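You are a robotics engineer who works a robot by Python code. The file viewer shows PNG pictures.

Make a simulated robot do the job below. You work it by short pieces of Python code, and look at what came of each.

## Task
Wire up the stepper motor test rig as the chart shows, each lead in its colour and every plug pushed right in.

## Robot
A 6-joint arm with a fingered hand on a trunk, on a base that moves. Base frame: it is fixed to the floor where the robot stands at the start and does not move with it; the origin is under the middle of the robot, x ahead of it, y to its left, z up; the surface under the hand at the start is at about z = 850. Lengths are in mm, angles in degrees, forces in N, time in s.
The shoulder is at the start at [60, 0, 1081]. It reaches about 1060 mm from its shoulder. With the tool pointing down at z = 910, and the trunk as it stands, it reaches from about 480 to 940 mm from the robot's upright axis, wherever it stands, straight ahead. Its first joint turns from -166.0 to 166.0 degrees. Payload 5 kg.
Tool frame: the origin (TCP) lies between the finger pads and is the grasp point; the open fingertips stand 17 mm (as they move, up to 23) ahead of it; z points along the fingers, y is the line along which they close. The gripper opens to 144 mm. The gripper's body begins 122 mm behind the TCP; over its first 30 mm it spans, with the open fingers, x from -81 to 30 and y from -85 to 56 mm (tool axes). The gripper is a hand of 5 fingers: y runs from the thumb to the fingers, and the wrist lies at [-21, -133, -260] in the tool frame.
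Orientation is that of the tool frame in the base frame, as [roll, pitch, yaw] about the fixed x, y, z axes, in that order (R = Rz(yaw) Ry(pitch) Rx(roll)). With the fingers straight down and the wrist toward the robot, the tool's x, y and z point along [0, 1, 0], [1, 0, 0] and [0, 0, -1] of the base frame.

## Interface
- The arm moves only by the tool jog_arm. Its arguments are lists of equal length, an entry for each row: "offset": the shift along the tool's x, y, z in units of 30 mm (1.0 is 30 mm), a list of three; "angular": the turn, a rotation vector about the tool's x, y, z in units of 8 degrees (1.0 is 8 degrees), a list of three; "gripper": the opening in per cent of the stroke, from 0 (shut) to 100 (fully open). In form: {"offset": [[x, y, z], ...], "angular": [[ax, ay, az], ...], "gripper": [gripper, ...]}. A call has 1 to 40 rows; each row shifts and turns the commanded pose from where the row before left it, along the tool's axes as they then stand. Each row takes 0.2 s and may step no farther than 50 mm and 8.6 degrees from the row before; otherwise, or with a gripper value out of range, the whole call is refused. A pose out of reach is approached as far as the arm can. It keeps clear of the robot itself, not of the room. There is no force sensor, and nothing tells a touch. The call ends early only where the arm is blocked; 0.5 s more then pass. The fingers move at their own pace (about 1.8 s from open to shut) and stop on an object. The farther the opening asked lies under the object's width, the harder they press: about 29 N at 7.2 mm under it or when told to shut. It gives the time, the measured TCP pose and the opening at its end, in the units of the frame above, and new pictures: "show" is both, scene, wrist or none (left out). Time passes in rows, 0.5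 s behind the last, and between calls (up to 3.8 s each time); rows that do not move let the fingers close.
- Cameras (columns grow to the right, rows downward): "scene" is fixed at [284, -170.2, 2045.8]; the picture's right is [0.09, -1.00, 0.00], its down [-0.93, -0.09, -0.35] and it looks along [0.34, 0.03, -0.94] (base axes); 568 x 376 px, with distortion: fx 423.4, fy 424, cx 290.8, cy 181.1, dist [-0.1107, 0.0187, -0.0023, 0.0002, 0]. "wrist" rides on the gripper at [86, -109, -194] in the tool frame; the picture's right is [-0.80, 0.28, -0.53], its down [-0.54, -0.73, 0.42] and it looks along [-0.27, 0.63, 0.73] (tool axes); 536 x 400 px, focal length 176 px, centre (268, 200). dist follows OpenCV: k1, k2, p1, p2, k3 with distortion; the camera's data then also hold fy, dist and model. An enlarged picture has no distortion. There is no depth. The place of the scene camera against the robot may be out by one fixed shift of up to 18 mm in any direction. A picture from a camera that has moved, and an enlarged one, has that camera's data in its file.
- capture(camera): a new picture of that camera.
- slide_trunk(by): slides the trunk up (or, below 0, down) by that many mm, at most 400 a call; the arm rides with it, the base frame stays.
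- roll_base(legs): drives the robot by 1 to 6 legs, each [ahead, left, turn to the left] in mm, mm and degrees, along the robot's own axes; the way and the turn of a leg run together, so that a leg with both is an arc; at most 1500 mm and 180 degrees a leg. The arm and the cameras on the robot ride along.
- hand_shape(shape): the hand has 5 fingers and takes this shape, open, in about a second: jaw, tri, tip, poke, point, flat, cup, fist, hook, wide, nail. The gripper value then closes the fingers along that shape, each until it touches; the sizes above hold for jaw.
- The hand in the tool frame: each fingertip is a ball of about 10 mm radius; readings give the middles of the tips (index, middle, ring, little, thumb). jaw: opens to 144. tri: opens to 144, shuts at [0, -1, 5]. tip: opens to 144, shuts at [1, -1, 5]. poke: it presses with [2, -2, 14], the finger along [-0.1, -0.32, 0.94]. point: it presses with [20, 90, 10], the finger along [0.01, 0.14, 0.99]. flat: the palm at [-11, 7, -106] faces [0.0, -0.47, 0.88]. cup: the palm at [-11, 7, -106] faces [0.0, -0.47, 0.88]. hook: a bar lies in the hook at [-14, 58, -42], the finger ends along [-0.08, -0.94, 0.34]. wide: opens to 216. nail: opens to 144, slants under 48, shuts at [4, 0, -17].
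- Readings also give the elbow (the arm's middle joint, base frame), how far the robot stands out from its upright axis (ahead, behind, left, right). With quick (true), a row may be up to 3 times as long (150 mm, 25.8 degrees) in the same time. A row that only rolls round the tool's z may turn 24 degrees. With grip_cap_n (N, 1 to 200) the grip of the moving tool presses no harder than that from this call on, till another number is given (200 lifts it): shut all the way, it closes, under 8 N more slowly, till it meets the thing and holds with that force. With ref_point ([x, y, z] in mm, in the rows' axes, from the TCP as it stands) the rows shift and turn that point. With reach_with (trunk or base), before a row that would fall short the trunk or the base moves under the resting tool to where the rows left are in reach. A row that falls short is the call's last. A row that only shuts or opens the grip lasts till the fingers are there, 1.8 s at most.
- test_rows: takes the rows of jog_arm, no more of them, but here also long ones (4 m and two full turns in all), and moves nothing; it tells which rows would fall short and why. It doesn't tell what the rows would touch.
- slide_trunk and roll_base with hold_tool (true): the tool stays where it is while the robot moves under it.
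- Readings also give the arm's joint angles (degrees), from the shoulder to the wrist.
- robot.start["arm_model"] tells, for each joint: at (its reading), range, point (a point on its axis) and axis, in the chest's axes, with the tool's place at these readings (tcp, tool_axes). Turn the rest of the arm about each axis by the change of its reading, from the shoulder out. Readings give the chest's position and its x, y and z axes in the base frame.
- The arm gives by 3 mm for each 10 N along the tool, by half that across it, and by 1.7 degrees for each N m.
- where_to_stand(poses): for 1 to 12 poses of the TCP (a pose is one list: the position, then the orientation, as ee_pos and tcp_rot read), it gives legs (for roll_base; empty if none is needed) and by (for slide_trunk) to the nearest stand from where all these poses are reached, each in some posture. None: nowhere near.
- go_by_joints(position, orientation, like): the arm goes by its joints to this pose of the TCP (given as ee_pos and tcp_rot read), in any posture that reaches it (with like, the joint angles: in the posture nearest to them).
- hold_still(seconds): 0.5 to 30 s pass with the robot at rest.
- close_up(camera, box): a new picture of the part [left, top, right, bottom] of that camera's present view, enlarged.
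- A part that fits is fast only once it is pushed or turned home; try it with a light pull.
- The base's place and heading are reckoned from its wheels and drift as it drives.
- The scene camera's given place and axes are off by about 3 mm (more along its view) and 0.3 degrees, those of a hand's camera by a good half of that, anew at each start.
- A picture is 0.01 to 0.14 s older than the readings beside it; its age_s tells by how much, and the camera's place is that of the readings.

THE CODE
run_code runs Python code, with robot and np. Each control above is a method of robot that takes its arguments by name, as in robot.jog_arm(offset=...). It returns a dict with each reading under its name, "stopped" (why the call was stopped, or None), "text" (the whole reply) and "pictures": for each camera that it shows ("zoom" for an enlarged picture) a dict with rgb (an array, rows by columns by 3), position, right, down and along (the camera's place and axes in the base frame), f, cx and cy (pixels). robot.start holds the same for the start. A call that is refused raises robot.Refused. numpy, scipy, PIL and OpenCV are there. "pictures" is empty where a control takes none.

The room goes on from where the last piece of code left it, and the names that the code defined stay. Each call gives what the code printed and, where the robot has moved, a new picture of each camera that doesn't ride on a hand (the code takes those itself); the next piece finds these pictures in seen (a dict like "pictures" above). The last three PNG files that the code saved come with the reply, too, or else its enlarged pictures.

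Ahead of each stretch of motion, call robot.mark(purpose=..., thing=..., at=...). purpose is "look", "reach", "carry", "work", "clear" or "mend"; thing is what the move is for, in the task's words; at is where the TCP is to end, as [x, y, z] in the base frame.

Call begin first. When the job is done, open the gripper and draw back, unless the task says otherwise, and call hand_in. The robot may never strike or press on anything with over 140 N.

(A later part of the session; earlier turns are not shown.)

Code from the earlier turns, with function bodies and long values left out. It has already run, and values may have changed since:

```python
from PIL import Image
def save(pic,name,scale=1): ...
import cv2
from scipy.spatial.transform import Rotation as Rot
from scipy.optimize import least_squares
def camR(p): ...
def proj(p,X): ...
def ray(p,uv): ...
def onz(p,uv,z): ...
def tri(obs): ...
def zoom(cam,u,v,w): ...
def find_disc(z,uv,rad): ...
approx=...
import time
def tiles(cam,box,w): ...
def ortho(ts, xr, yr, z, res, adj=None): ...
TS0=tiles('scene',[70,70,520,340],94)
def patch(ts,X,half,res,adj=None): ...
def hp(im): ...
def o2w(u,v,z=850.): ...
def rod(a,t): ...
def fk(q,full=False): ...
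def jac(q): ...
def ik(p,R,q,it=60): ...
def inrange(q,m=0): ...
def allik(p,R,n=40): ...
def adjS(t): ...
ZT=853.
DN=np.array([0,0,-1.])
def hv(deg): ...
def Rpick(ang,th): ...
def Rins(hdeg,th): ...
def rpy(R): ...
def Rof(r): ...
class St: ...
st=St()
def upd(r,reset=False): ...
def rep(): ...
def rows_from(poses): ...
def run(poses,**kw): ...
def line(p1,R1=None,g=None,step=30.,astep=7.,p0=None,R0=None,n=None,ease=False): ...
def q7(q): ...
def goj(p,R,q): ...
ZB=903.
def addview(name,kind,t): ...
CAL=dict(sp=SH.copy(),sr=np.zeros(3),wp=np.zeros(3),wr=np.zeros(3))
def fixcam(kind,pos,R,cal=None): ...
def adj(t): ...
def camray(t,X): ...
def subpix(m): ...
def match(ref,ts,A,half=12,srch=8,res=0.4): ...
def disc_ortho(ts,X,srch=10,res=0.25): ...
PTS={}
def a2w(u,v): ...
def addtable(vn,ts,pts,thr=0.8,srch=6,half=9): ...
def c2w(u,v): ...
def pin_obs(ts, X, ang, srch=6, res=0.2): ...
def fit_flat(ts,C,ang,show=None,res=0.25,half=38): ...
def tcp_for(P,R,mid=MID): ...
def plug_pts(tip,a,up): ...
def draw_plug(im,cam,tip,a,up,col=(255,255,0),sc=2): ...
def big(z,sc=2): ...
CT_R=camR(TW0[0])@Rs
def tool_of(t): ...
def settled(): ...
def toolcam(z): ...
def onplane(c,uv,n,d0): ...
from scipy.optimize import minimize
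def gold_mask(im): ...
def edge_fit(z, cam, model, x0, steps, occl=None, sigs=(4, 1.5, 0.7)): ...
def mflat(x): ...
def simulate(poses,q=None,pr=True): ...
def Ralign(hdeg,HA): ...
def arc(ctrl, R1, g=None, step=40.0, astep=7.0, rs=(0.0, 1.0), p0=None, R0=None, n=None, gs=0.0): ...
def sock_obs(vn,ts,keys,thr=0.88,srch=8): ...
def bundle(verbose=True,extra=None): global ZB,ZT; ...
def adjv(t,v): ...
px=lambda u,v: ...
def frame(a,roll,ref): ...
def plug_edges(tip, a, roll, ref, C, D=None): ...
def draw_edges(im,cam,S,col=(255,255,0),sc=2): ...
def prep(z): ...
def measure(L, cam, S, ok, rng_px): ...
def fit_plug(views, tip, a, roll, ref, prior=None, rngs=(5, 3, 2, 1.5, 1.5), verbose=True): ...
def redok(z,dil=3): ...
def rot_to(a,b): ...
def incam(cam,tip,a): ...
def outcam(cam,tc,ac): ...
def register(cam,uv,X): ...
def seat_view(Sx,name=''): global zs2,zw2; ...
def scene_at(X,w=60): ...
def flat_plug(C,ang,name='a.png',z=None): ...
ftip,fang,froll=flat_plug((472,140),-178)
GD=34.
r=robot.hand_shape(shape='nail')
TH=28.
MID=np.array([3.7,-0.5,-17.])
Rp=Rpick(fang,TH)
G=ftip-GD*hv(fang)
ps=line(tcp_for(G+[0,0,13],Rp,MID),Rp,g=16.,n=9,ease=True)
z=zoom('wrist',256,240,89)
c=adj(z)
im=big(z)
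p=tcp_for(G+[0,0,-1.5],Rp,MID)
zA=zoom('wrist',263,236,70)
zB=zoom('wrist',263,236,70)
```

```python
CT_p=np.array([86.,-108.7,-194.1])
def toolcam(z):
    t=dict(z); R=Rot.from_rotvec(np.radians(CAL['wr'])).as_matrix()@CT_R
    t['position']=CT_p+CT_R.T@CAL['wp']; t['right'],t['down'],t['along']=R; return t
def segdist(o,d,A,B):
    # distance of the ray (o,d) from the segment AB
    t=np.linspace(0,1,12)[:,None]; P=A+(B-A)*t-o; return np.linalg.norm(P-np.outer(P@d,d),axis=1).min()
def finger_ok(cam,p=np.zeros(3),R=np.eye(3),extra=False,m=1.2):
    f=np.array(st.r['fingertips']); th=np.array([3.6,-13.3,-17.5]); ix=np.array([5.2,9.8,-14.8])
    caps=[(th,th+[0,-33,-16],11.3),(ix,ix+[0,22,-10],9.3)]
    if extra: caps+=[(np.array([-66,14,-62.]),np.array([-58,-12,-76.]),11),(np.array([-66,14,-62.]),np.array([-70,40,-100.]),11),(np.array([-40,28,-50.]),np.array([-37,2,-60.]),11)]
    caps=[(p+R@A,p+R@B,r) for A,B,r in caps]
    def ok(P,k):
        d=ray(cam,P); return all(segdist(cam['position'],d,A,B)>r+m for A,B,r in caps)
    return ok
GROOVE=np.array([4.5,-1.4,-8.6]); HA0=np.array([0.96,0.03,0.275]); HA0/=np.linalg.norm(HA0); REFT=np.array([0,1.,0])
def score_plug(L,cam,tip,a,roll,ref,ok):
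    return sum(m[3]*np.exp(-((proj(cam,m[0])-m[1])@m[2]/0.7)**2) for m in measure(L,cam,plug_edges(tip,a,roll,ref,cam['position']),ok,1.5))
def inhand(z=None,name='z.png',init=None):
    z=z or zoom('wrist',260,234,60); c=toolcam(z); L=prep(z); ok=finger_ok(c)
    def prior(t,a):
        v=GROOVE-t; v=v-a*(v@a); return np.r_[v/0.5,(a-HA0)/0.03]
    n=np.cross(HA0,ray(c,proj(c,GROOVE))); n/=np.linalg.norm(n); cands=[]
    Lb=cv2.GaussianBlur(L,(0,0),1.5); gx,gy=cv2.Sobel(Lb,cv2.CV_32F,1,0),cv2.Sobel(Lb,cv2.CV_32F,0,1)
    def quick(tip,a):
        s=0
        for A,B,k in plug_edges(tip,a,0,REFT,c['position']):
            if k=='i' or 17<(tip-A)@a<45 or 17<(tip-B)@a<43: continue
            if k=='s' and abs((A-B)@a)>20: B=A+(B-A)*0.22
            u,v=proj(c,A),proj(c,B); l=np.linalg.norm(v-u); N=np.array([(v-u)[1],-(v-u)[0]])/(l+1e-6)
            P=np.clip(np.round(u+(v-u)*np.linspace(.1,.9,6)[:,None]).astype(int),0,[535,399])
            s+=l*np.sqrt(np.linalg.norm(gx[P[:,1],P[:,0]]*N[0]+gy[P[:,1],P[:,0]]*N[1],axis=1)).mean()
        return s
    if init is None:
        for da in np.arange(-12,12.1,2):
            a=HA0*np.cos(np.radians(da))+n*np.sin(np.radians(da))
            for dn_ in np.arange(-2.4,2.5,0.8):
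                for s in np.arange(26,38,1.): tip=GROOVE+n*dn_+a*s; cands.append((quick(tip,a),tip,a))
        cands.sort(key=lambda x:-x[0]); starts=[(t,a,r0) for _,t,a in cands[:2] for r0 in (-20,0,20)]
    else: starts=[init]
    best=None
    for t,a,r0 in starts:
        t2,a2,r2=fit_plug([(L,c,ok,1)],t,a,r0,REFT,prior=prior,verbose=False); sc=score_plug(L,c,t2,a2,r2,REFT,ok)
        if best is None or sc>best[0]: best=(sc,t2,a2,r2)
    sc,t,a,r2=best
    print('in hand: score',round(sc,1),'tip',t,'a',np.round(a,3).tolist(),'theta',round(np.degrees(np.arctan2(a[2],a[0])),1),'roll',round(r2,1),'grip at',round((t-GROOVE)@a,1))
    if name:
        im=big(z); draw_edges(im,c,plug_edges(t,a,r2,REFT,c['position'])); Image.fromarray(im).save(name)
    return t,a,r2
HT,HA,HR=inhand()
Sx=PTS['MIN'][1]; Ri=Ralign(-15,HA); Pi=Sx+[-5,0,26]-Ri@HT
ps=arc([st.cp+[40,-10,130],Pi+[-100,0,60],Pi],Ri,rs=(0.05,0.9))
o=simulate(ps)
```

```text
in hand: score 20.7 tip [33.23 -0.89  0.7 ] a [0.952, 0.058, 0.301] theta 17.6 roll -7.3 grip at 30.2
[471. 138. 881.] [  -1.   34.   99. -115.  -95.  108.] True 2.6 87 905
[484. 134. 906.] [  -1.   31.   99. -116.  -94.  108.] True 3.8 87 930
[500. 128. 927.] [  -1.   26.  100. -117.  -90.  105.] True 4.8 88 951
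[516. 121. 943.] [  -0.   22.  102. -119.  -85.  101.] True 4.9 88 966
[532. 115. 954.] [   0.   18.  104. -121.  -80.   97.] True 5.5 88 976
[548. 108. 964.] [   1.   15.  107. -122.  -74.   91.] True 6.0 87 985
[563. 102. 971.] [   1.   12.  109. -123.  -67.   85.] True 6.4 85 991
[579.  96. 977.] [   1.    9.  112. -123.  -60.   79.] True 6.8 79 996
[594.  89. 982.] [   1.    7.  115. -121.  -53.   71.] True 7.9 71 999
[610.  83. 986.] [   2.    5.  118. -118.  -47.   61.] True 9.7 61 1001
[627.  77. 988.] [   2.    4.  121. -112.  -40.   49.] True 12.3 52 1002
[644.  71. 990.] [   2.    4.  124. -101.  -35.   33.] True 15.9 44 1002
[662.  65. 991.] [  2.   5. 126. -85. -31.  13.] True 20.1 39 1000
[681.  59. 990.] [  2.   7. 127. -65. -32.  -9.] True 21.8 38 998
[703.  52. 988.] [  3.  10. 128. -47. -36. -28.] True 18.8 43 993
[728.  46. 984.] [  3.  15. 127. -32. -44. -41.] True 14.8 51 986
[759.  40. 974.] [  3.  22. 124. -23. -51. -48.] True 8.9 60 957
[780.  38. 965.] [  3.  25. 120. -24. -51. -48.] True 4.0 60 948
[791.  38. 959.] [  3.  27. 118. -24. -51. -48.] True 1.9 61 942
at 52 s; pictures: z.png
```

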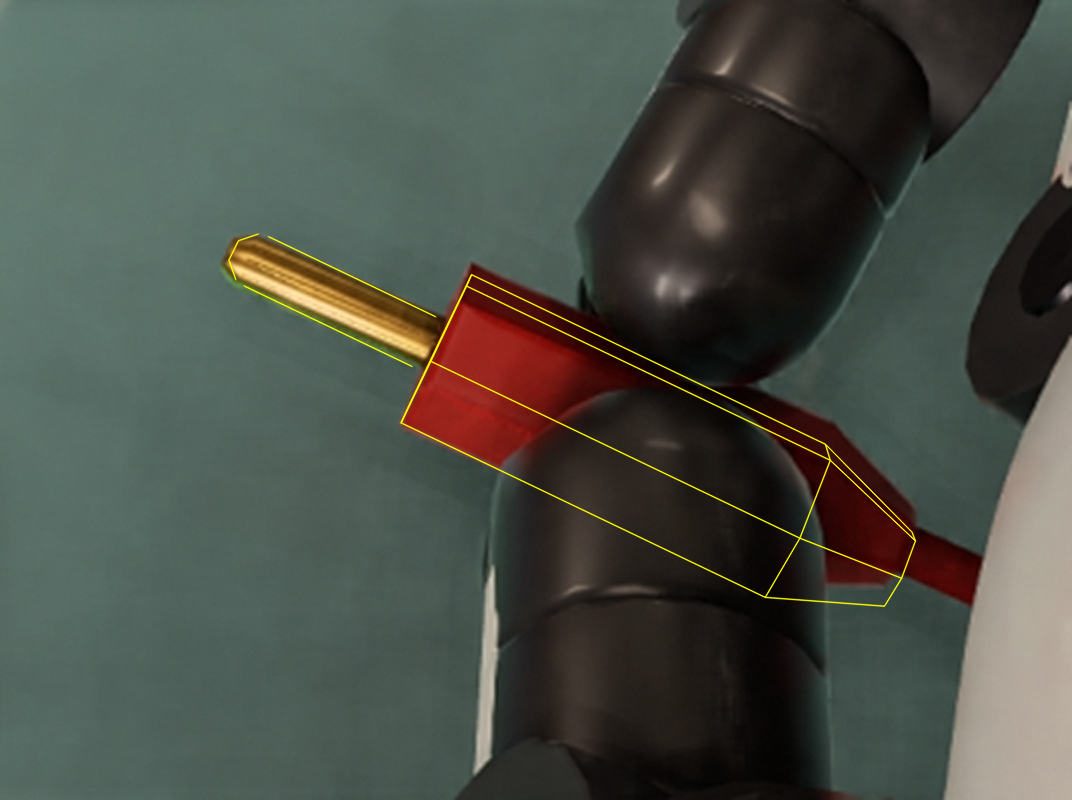

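```python
def edge_score(G,cam,S,mask=None,kinds='sip'):
    gx,gy=G; A=proj(cam,np.array([s[0] for s in S])); B=proj(cam,np.array([s[1] for s in S])); l=np.linalg.norm(B-A,axis=1)+1e-6
    N=np.stack([(B-A)[:,1],-(B-A)[:,0]],1)/l[:,None]; P=(A[:,None]+(B-A)[:,None]*((np.arange(20)+.5)/20)[None,:,None]).astype(np.float32)
    v=np.linalg.norm(cv2.remap(gx,P[...,0],P[...,1],cv2.INTER_LINEAR)*N[:,None,None,0]+cv2.remap(gy,P[...,0],P[...,1],cv2.INTER_LINEAR)*N[:,None,None,1],axis=-1)
    v=np.sqrt(v+0.2)-1.0
    if mask is not None: v=v*cv2.remap(mask,P[...,0],P[...,1],cv2.INTER_LINEAR)
    w=np.array([s[2] in kinds for s in S])
    return (v.mean(1)*l*w).sum()
def grads(L,sg):
    l=cv2.GaussianBlur(L,(0,0),sg) if sg>0 else L; k=(1+sg)/4
    return cv2.Sobel(l,cv2.CV_32F,1,0)*k,cv2.Sobel(l,cv2.CV_32F,0,1)*k
def okmask(z,ok,step=6):
    H,W=z['rgb'].shape[:2]; us=np.arange(step/2,W+step/2,step); vs=np.arange(step/2,H+step/2,step)
    m=np.array([[ok((u,v),'s') for u in us] for v in vs],np.float32)
    return cv2.resize(m,None,fx=step,fy=step,interpolation=cv2.INTER_LINEAR)[:H,:W].copy()
def finger_mask(z,cam,p=np.zeros(3),R=np.eye(3),extra=False,m=1.0):
    th=np.array([3.6,-13.3,-17.5]); ix=np.array([5.2,9.8,-14.8])
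    caps=[(th,th+[0,-33,-16],11.3),(ix,ix+[0,22,-10],9.3)]
    if extra: caps+=[(np.array([-66,14,-62.]),np.array([-58,-12,-76.]),11),(np.array([-66,14,-62.]),np.array([-70,40,-100.]),11),(np.array([-40,28,-50.]),np.array([-37,2,-60.]),11)]
    M=np.ones(z['rgb'].shape[:2],np.uint8)
    for A,B,r in caps:
        for t in np.linspace(0,1,25):
            X=p+R@(A+(B-A)*t); uv=proj(cam,X); cv2.circle(M,(int(uv[0]),int(uv[1])),int((r+m)*cam['f']/((X-cam['position'])@camR(cam)[2])),0,-1)
    return M.astype(np.float32)
def mask_ok(M): return lambda P,k: M[int(P[1]),int(P[0])]>0.5
def inhand(z=None,name='z.png',init=None):
    z=z or zoom('wrist',260,234,60); c=toolcam(z); L=prep(z); M=finger_mask(z,c); ok=mask_ok(M)
    def prior(t,a):
        v=GROOVE-t; v=v-a*(v@a); return np.r_[v/0.5,(a-HA0)/0.03]
    n=np.cross(HA0,ray(c,proj(c,GROOVE))); n/=np.linalg.norm(n)
    def pose(x):
        a=HA0*np.cos(np.radians(x[0]))+n*np.sin(np.radians(x[0])); return GROOVE+n*x[1]+a*x[2],a,x[3]
    f=lambda x,G,k: -edge_score(G,c,plug_edges(*pose(x),REFT,c['position']),M,k)
    G2,G1,G0=grads(L,2.5),grads(L,1.0),grads(L,0)
    grid=[(da,dn_,s,r0) for da in np.arange(-14,14.1,2) for dn_ in np.arange(-2.4,2.5,0.8) for s in np.arange(25,39,1.) for r0 in (35,)]
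    sc=np.array([f(x,G2,'sp') for x in grid]); res=[]
    for i in np.argsort(sc)[:3]:
        for r0 in (5,20,35,50):
            x=np.array(grid[i],float); x[3]=r0
            for G,stp in ((G1,1),(G0,.4)):
                s=minimize(f,x,args=(G,'sip'),method='Nelder-Mead',options=dict(initial_simplex=x+np.vstack([np.zeros(4),np.diag([1,.4,.5,6])*stp]),xatol=.03,fatol=.2)); x=s.x
            res.append((s.fun,x))
    res.sort(key=lambda r:r[0]); t,a,r2=pose(res[0][1])
    t,a,r2=fit_plug([(L,c,ok,1)],t,a,r2,REFT,prior=prior,rngs=(2,1.5,1.5),verbose=False)
    print('in hand: score',round(-res[0][0]),'tip',t,'a',np.round(a,3).tolist(),'theta',round(np.degrees(np.arctan2(a[2],a[0])),1),'roll',round(r2%60,1),'grip at',round((t-GROOVE)@a,1))
    if name:
        im=big(z); draw_edges(im,c,plug_edges(t,a,r2,REFT,c['position'])); Image.fromarray(im).save(name)
    return t,a,r2
t0=time.time(); HT,HA,HR=inhand(); print(time.time()-t0)
```

```text
in hand: score 2539 tip [33.8  -1.8  -0.12] a [0.96, 0.005, 0.279] theta 16.2 roll 34.8 grip at 30.5
3.772566795349121
at 52 s; pictures: z.png
```

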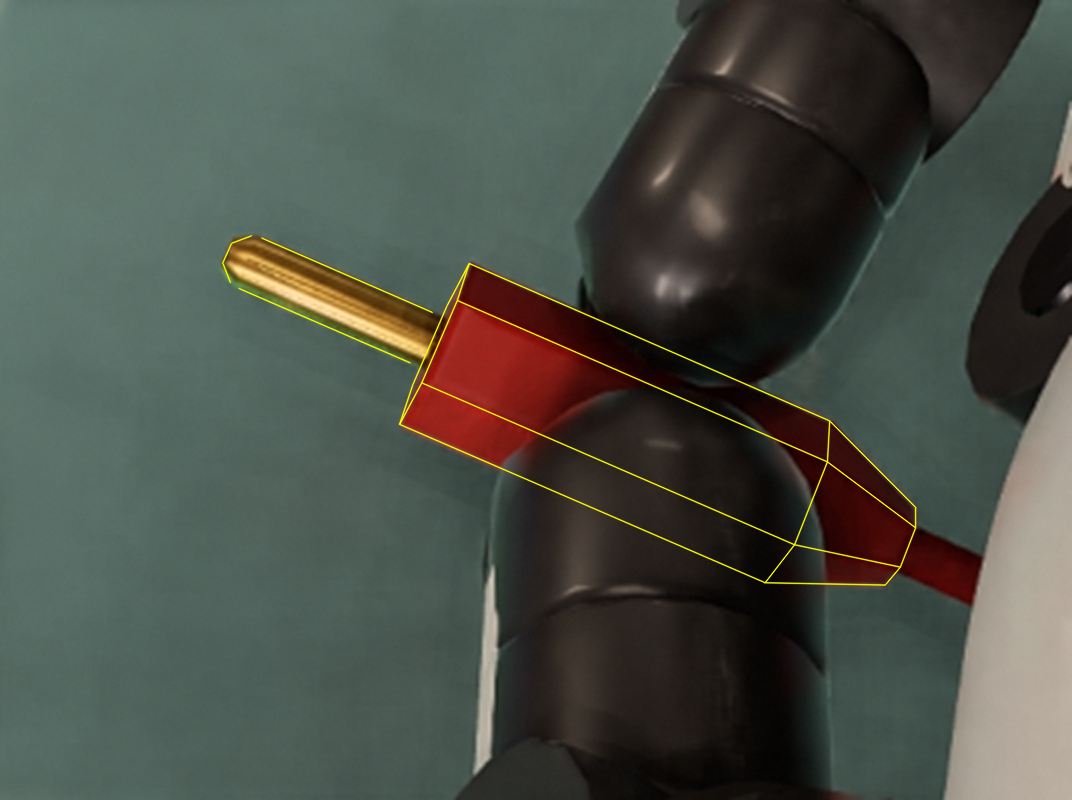

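```python
Ri=Ralign(-15,HA); Pi=Sx+[-3,0,24]-Ri@HT
ps=arc([st.cp+[40,-10,120],Pi+[-100,0,50],Pi],Ri,rs=(0.05,0.9))
o=simulate(ps,pr=False); print(all(x[1] for x in o),max(x[2] for x in o))
run(ps,grip_cap_n=15); settled()
w=robot.capture(camera='wrist')['pictures']['wrist']; save(w,'w.png',2)
HT,HA,HR=inhand()
zs=scene_at(Sx+[0,0,55],70); save(zs,'s.png',2)
```

```text
True 19.285589307602006
t 57.4 stop None pos [792.1  36.4 957.2] err [-0.55 -0.37 -0.31] rot err [-0.2   0.25 -0.12] w 0.8 tips [6.3, 10.2, -15.4] [3.7, -14.2, -17.5] q [  3.5  28.4 117.9 -21.2 -55.6 -46.1] chest 1081.1
settled [793.67  38.25 957.59] err [1.02 1.48 0.08] rot err [-0.18  0.2   0.24]
in hand: score 2272 tip [34.78 -0.95 -1.23] a [0.967, -0.003, 0.256] theta 14.8 roll 33.5 grip at 31.2
at 57 s; pictures: scene, w.png, z.png, s.png
```

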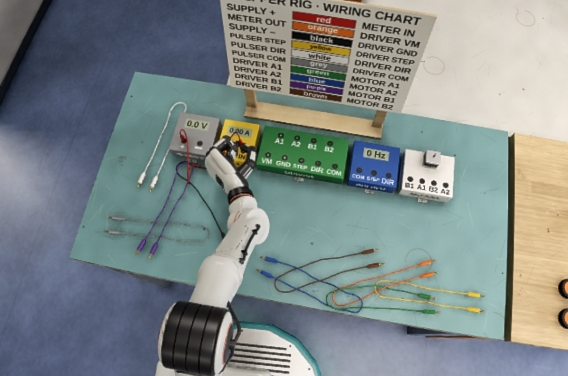

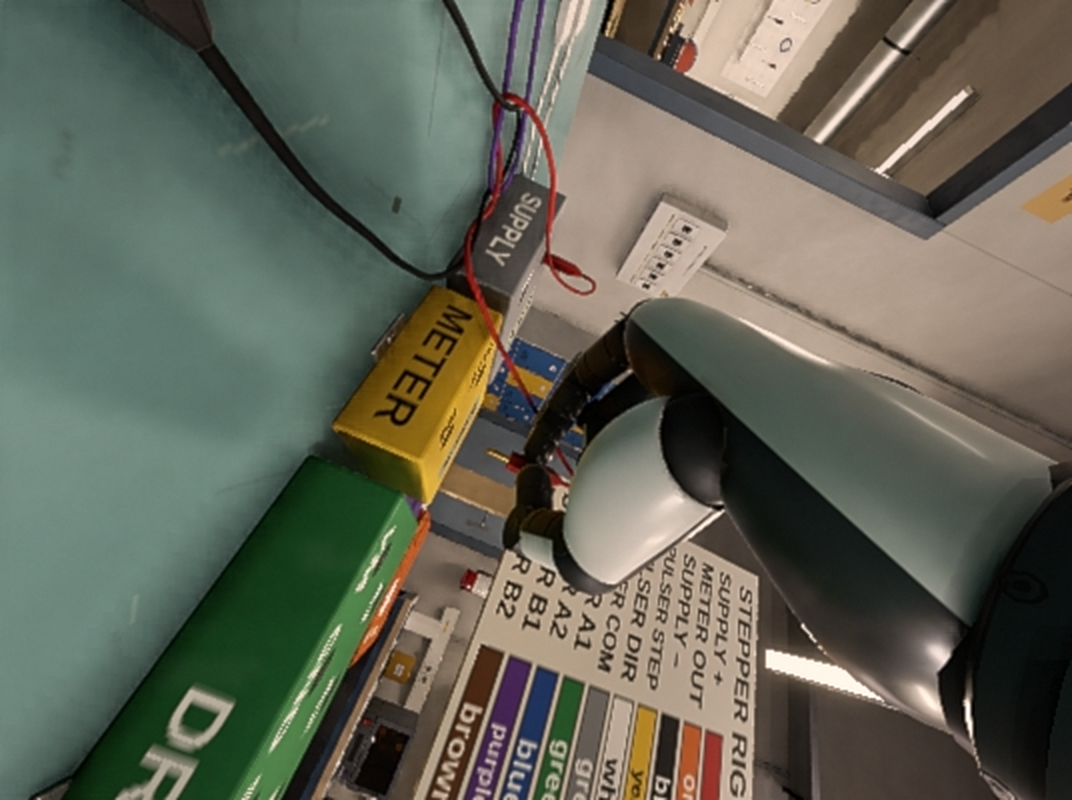

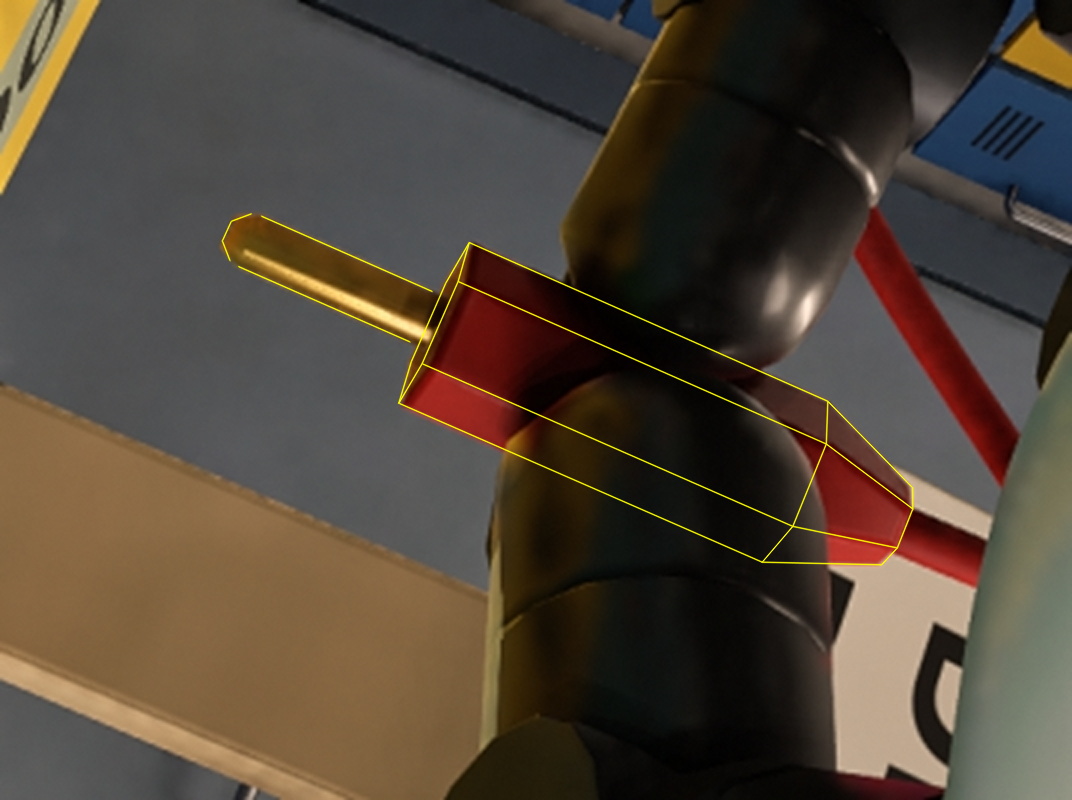

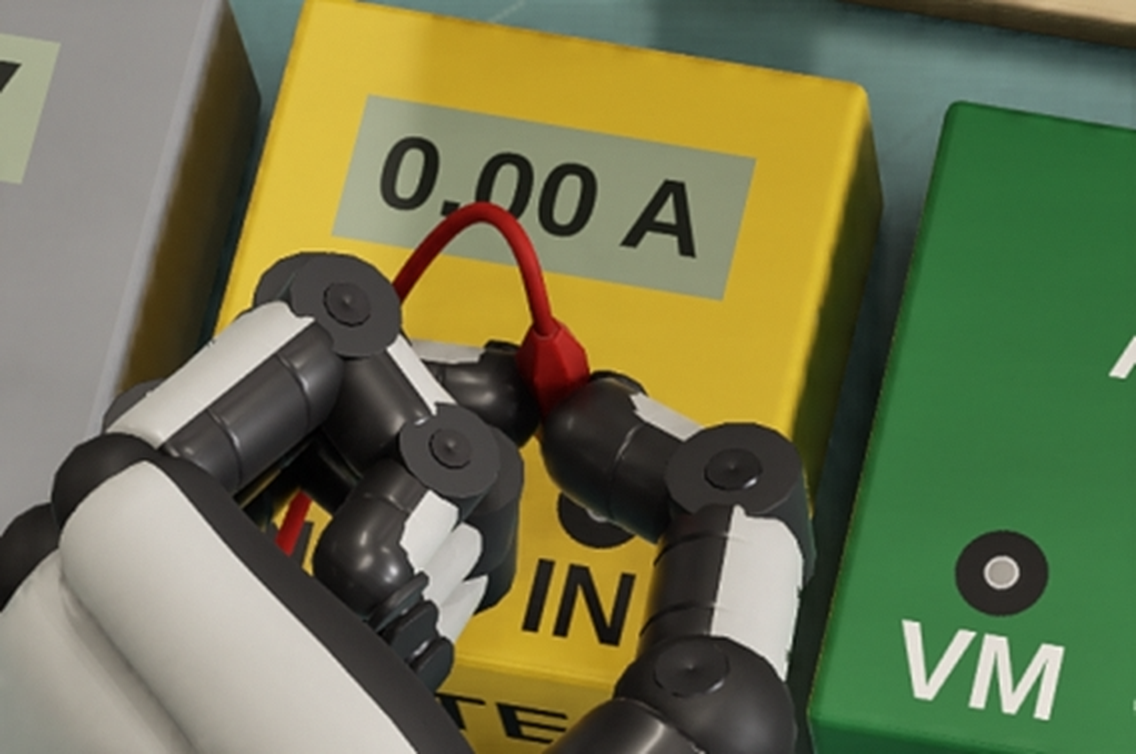

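```python
RES=0.25; RX=(690.,940.); RY=(-620.,290.)
REF=ortho(TS0,RX,RY,ZB,RES,adj).astype(np.float32).max(2)
SOCK={k:PTS[k][1].copy() for k in approx}
FILLED={'S+'}
def synth(cam,box,X,ss=3,ext=((-22,12),(-13,13))):
    u0,v0,w,h=box; us=u0+(np.arange(w*ss)+.5)/ss-.5; vs=v0+(np.arange(h*ss)+.5)/ss-.5; U,V=np.meshgrid(us,vs)
    D=np.stack([(U-cam['cx'])/cam['f'],(V-cam['cy'])/cam['f'],np.ones_like(U)],-1)@camR(cam)
    t=(ZB-cam['position'][2])/D[...,2]; P=cam['position']+D*t[...,None]
    m=(t>0)&(P[...,0]-X[0]>ext[0][0])&(P[...,0]-X[0]<ext[0][1])&(P[...,1]-X[1]>ext[1][0])&(P[...,1]-X[1]<ext[1][1])
    im=cv2.remap(REF,((RY[1]-P[...,1])/RES).astype(np.float32),((RX[1]-P[...,0])/RES).astype(np.float32),cv2.INTER_LINEAR,borderMode=cv2.BORDER_REPLICATE)
    return cv2.GaussianBlur(cv2.resize(im,(w,h),interpolation=cv2.INTER_AREA),(0,0),0.7),(cv2.resize(m.astype(np.float32),(w,h),interpolation=cv2.INTER_AREA)>0.5).astype(np.float32)
def shifted(c,e):
    c=dict(c); R=camR(c)@Rot.from_rotvec(np.radians(e[3:])).as_matrix(); c['position']=c['position']+e[:3]; c['right'],c['down'],c['along']=R; return c
def register_wrist(key,nmax=6,thr=0.72,skip=(),verbose=True,prior_e=None):
    w=robot.capture(camera='wrist')['pictures']['wrist']; c0=adj(w); zs_=[]
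    for k in sorted(SOCK,key=lambda k:np.linalg.norm(SOCK[k]-SOCK[key])):
        if k in FILLED or k in skip: continue
        X=SOCK[k]; uv=proj(c0,X)
        if (X-c0['position'])@c0['along']>40 and 15<uv[0]<520 and 12<uv[1]<388 and len(zs_)<nmax: zs_.append((k,zoom('wrist',*uv,70)))
    e=np.zeros(6)
    for it in range(2):
        ob=[]
        for k,z in zs_:
            c=shifted(adj(z),e); X=SOCK[k]; Q=proj(c,X+np.array([[-22,-13,0],[-22,13,0],[12,-13,0],[12,13,0]])); sr=22 if it==0 else 12
            H,W=z['rgb'].shape[:2]; u0,v0=np.maximum(np.floor(Q.min(0)).astype(int),sr); u1,v1=np.minimum(np.ceil(Q.max(0)).astype(int),[W-sr,H-sr])
            if u1-u0<8 or v1-v0<8: continue
            T,M=synth(c,(u0,v0,u1-u0,v1-v0),X); I=z['rgb'].astype(np.float32).max(2)[v0-sr:v1+sr,u0-sr:u1+sr]
            m=cv2.matchTemplate(I,T,cv2.TM_CCOEFF_NORMED,mask=M); m[~np.isfinite(m)]=0; mx,x,y=subpix(m)
            ob.append((k,z,proj(c,X)+[x-sr,y-sr],mx))
        good=[o for o in ob if o[3]>thr]
        def res(e):
            r=[(proj(shifted(adj(z),e),SOCK[k])-uv)*np.linalg.norm(SOCK[k]-c0['position'])/z['f']/0.12 for k,z,uv,mx in good]
            return np.concatenate(r+[e[:3]/1.1,e[3:]/0.12])
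        s=least_squares(res,e,loss='soft_l1'); e=s.x
    if verbose: print('register',[(o[0],round(o[3],2)) for o in ob],'e',e,'res',np.round(s.fun[:-6]*0.12,2).tolist())
    return e,len(good)
def locate(key,h_scene=True,names=('z.png','s.png'),e=None):
    # the held plug in the base frame, from both cameras
    global HT,HA,HR
    if e is None: e,ng=register_wrist(key)
    z=zoom('wrist',260,234,60); HT,HA,HR=inhand(z,None); cw=shifted(adj(z),e); ct=toolcam(z)
    Rw=camR(cw).T@camR(ct); pw=cw['position']-Rw@ct['position']
    tip,a,ref=pw+Rw@HT,Rw@HA,Rw@REFT; print('wrist only: tip-socket',tip-SOCK[key],'axis',np.round(a,3).tolist())
    zs=scene_at(tip-a*45,36); cs=adj(zs); Ms=finger_mask(zs,cs,pw,Rw,True,0.3); Ls=prep(zs); Mw=finger_mask(z,ct); Lw=prep(z); t2,a2,r2=tip,a,HR
    if h_scene:
        d=tip-a*45-cw['position']; d/=np.linalg.norm(d); G=grads(Ls,0.7); ds=np.arange(-3,3.01,0.2)
        sc=np.array([edge_score(G,cs,[s for s in plug_edges(tip+d*k,a,HR,ref,cs['position']) if s[2]!='p'],Ms) for k in ds]); k=ds[np.argmax(sc)]
        print('scene: depth shift',round(k,2),'score',round(sc.max()),'median',round(np.median(sc)))
        def prior(t,aa):
            g=pw+Rw@GROOVE+d*k; v=g-t; v=v-aa*(v@aa); return np.r_[v/0.7,(aa-Rw@HA0)/0.03]
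        t2,a2,r2=fit_plug([(Lw,cw,mask_ok(Mw),1),(Ls,cs,lambda P,kk:kk!='p' and Ms[int(P[1]),int(P[0])]>.5,0.8)],tip+d*k,a,HR,ref,prior=prior,rngs=(1.5,1.5),verbose=False)
        print('both: tip-socket',t2-SOCK[key],'axis',np.round(a2,3).tolist(),'tool',Rw.T@(t2-pw))
    im=big(z); draw_edges(im,cw,plug_edges(t2,a2,r2,ref,cw['position'])); Image.fromarray(im).save(names[0])
    im=big(zs); draw_edges(im,cs,[s for s in plug_edges(t2,a2,r2,ref,cs['position']) if (t2-s[0])@a2>43 and (t2-s[1])@a2>43]); Image.fromarray(im[100:660,250:900]).save(names[1])
    st.pw,st.Rw=pw,Rw; print('true tool - commanded',pw-st.cp,np.degrees(Rot.from_matrix(Rw@st.cR.T).as_rotvec()))
    return (tip,a),(t2,a2)
LW,LB=locate('MIN')
```

```text
register [('MIN', 0.98), ('MOUT', 0.98), ('VM', 0.94), ('A1', 0.94), ('GND', 0.86), ('S-', 0.97)] e [-0.52 -1.    0.92 -0.08  0.03  0.04] res [-0.01, -0.01, 0.02, -0.01, -0.06, 0.05, -0.02, 0.05, 0.04, -0.06, 0.03, -0.01]
in hand: score 2277 tip [35.06 -1.7  -2.6 ] a [0.975, -0.022, 0.221] theta 12.8 roll 33.8 grip at 31.1
wrist only: tip-socket [-5.2   0.99 24.71] axis [-0.068, -0.013, -0.998]
scene: depth shift 1.0 score 1078 median 622
both: tip-socket [-4.8   1.09 24.85] axis [-0.075, -0.014, -0.997] tool [34.82 -1.5  -2.29]
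true tool - commanded [0.52 0.29 1.19] [-0.09  0.17  0.21]
at 57 s; pictures: z.png, s.png
```

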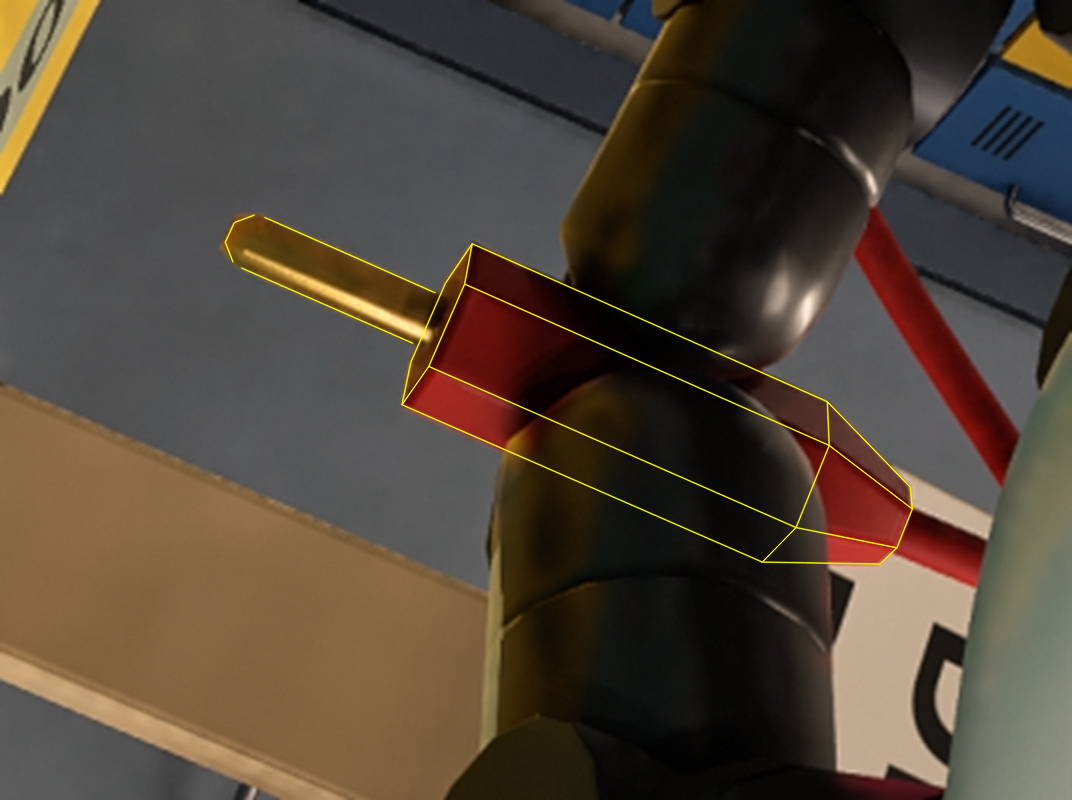

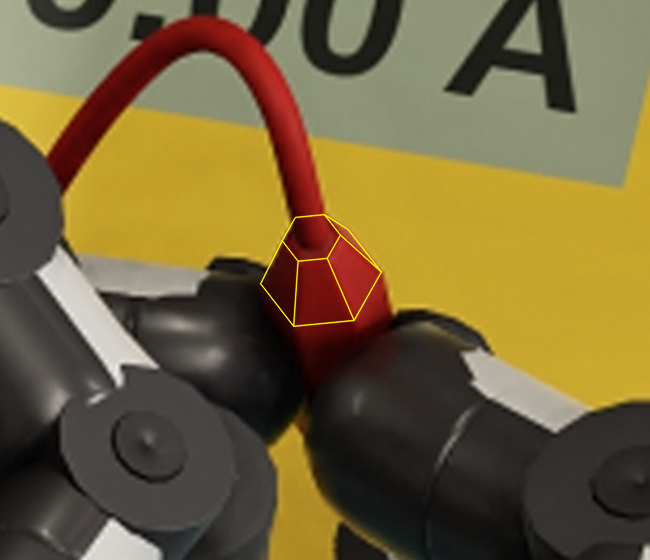

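```python
THMIN=15.5
def approach_rows(key,tip,a,gap=2.5,n=6):
    # move the true tool so that the pin stands over the socket; returns rows
    Rw,pw=st.Rw,st.pw; ht=Rw.T@(tip-pw); ha=Rw.T@a
    th=np.degrees(np.arctan2(ha[2],ha[0])); t=np.radians(max(th,THMIN)); hb=np.array([np.cos(t),ha[1],np.sin(t)]); hb/=np.linalg.norm(hb)
    D=rot_to(Rw@hb,DN); Rn=D@Rw; pn=SOCK[key]+[0,0,gap]-Rn@ht
    st.lean=(Rn@ha)*[1,1,0]*31
    p1=st.cp+(pn-pw); R1=D@st.cR
    return arc([p1+[0,0,0.6*(st.cp[2]-p1[2])],p1],R1,n=n,rs=(0,0.8))
def check_lateral(key,name='z.png'):
    z=zoom('wrist',252,232,60); c=adj(z); X=SOCK[key]; sr=18
    Q=proj(c,X+np.array([[-22,-13,0],[-22,13,0],[12,-13,0],[12,13,0]])); 
    ct=toolcam(z); tp=proj(ct,HT); im=big(z); draw_edges(im,ct,plug_edges(HT,HA,HR,REFT,ct['position']))
    cv2.line(im,tuple(int(v) for v in proj(ct,HT)*2+.5),tuple(int(v) for v in proj(ct,HT+HA*8)*2+.5),(0,255,255),1,cv2.LINE_AA)
    Image.fromarray(im).save(name); return z
run(approach_rows('MIN',*LB)); print('lean',st.lean)
z=check_lateral('MIN')
zs=scene_at(SOCK['MIN']+[0,0,47],36); cs=adj(zs); im=big(zs); a_=DN+st.lean/31; a_/=np.linalg.norm(a_)
draw_edges(im,cs,plug_edges(SOCK['MIN']+[0,0,2.5],a_,HR,st.cR@REFT,cs['position'])); Image.fromarray(im).save('s.png')
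```

```text
t 58.9 stop None pos [797.4  34.5 935.1] err [ 0.69 -0.26 -0.28] rot err [ 0.23  0.07 -0.05] w 0.8 tips [6.3, 10.2, -15.4] [3.7, -14.2, -17.5] q [  4.2  32.9 117.  -17.8 -61.8 -45.7] chest 1081.1
lean [-1.62  0.43 -0.  ]
at 59 s; pictures: scene, z.png, s.png
```

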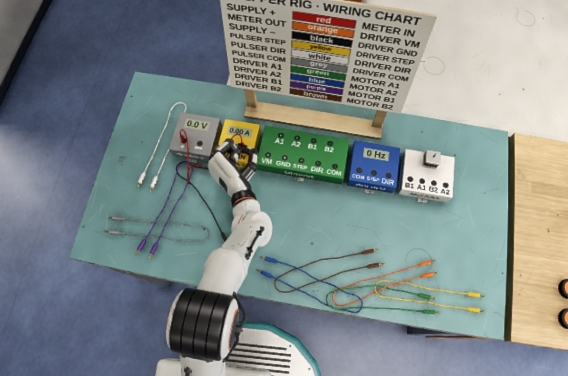

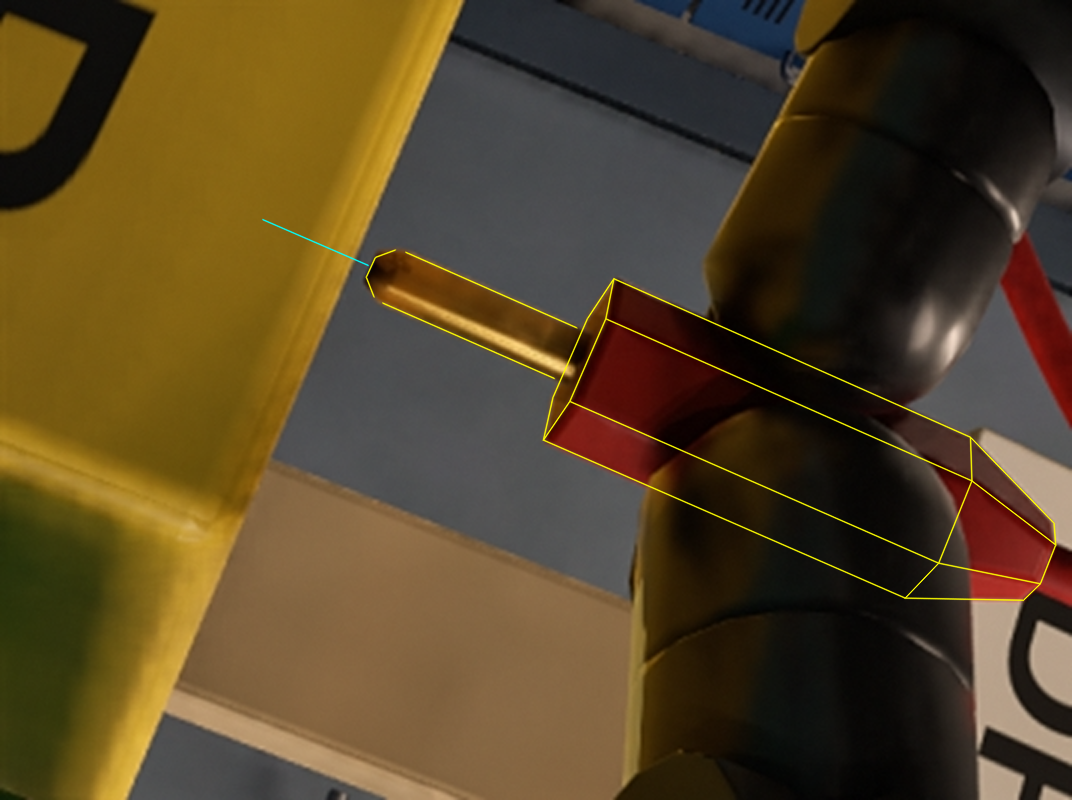

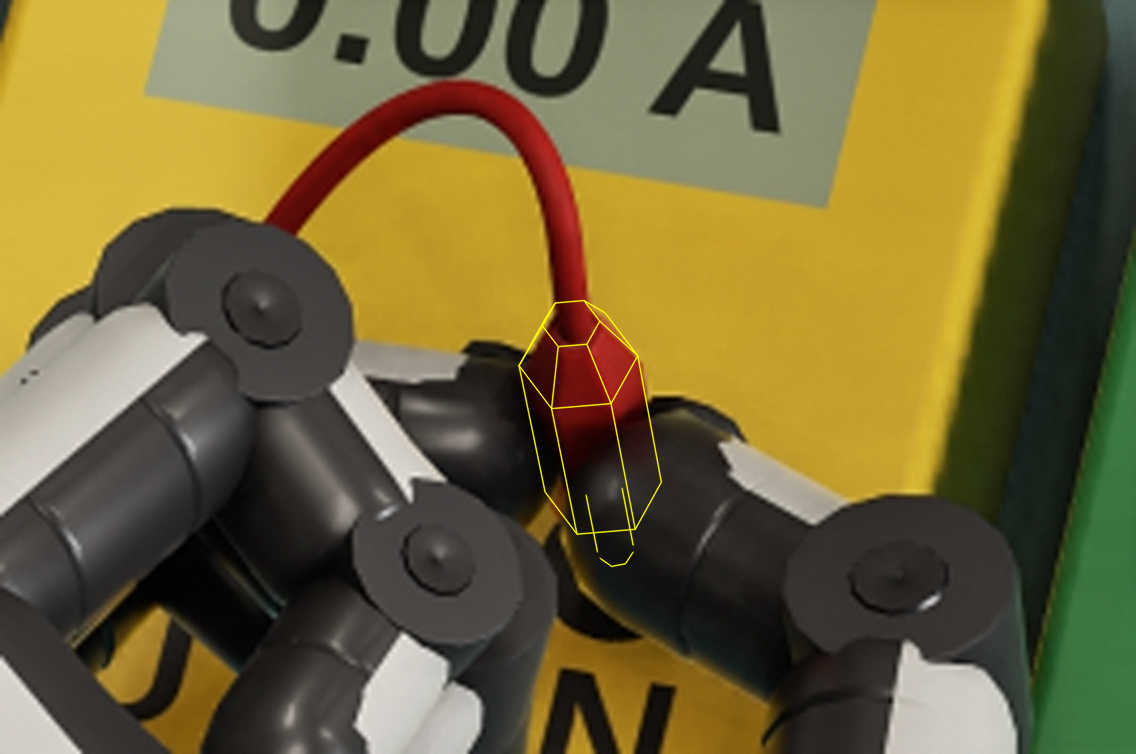

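```python
def push_rows(depth,n=8,p0=None,R0=None):
    p0=st.cp if p0 is None else p0; R0=st.cR if R0 is None else R0
    s=np.r_[np.linspace(0,1,n)[1:],1.]
    return [(p0+[0,0,-depth*t]+st.lean*np.clip((depth*t-5)/12,0,1),R0,0.) for t in s]
def seat_view(key):
    X=SOCK[key]; zs=scene_at(X+[0,0,30],36); cs=adj(zs); im=big(zs)
    draw_edges(im,cs,[s for s in plug_edges(X+[0,0,-16],DN,HR,st.cR@REFT,cs['position']) if s[0][2]>X[2]+27 and s[1][2]>X[2]+27]); Image.fromarray(im[100:660,250:900]).save('s.png')
    z=zoom('wrist',258,232,60); ct=toolcam(z); im=big(z); draw_edges(im,ct,plug_edges(HT,HA,HR,REFT,ct['position'])); Image.fromarray(im).save('z.png')
robot.mark(purpose='work',thing='red plug into METER IN',at=(st.cp+[0,0,-19]).tolist())
run(push_rows(22.5),grip_cap_n=25); settled(); seat_view('MIN')
w=robot.capture(camera='wrist')['pictures']['wrist']; save(w,'w.png',2)
```

```text
t 60.9 stop None pos [794.2  36.2 916.7] err [-0.88  1.02  3.82] rot err [ 0.01 -0.06 -0.03] w 0.0 tips [6.5, 9.0, -15.1] [1.7, -12.5, -18.2] q [  4.   35.5 116.6 -16.1 -64.1 -46.7] chest 1081.1
settled [795.7   36.84 916.27] err [0.62 1.66 3.39] rot err [ 0.15 -0.14  0.23]
at 61 s; pictures: scene, s.png, z.png, w.png
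```

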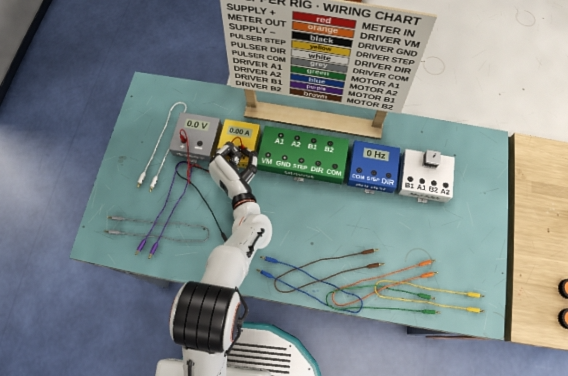

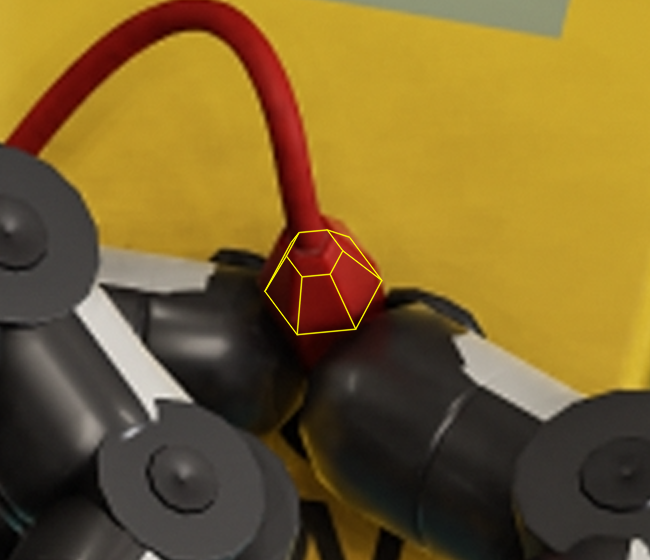

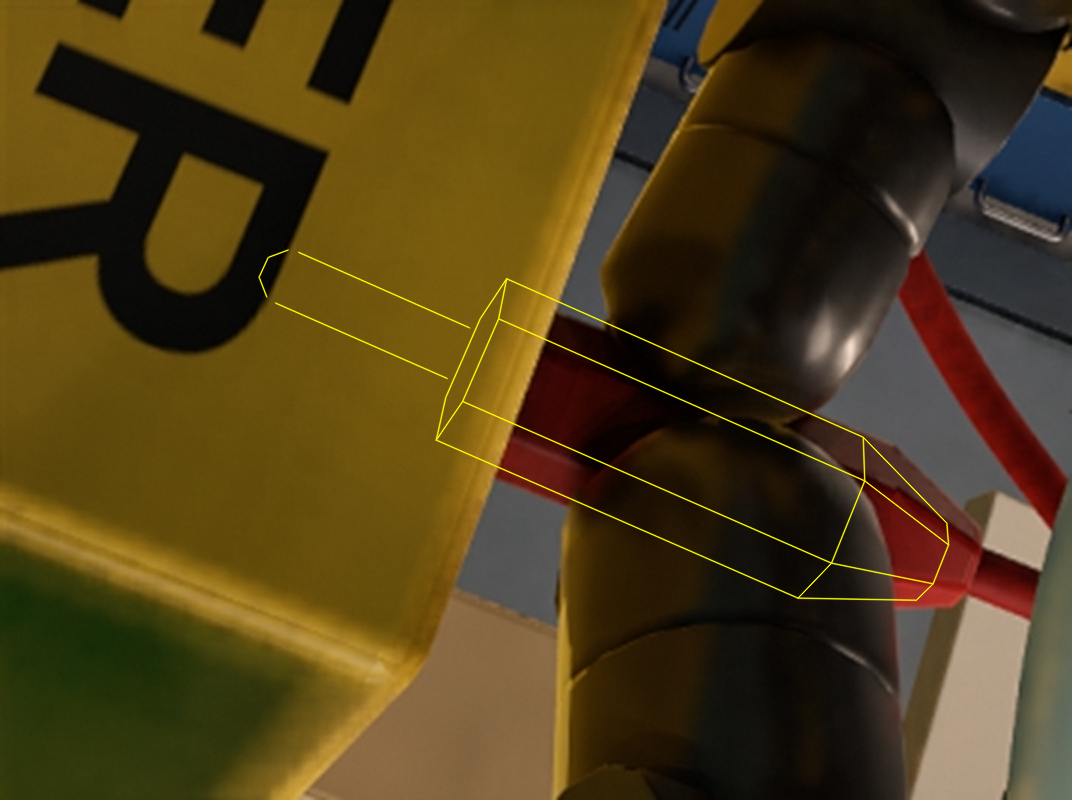

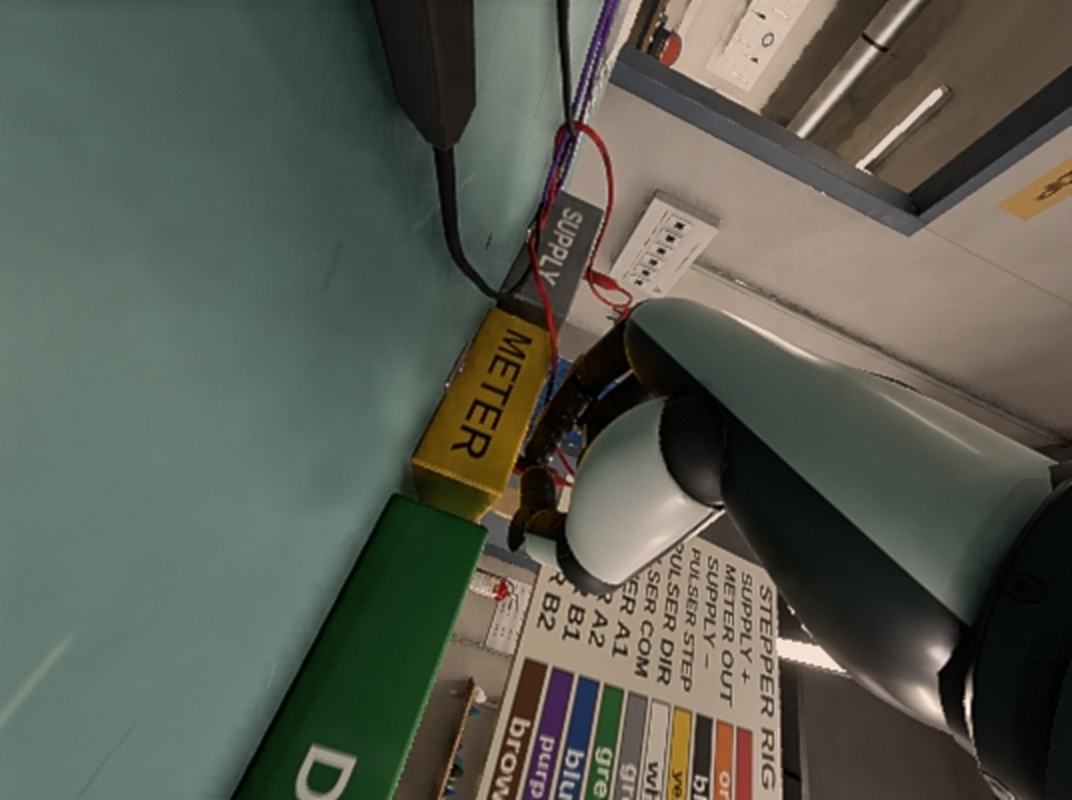

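```python
h=hv(-15)
run(line(st.cp+[0,0,-2]-h*1.0,n=2)); settled(); seat_view('MIN')
Image.open('s.png').save('s1.png')
run(line(st.cp+[0,0,8]+h*0.3,n=4),grip_cap_n=4); settled(); seat_view('MIN')
```

```text
t 61.7 stop None pos [795.5  35.4 915.1] err [ 1.39 -0.04  4.22] rot err [-0.03 -0.15 -0.03] w 0.0 tips [6.5, 9.0, -15.1] [1.7, -12.5, -18.2] q [  4.   35.8 116.5 -15.9 -64.4 -46.7] chest 1081.1
settled [795.64  37.39 914.8 ] err [1.53 1.95 3.92] rot err [ 0.14 -0.19  0.14]
t 63.0 stop None pos [793.3  34.7 916. ] err [-1.1  -0.66 -2.88] rot err [ 0.02  0.05 -0.02] w 0.0 tips [5.6, 9.5, -14.1] [1.9, -14.5, -17.2] q [  4.   35.  117.  -16.2 -63.9 -46.6] chest 1079.9
settled [794.33  35.91 916.25] err [-0.07  0.55 -2.62] rot err [0.1  0.08 0.11]
at 63 s; pictures: scene, s1.png, s.png, z.png
```

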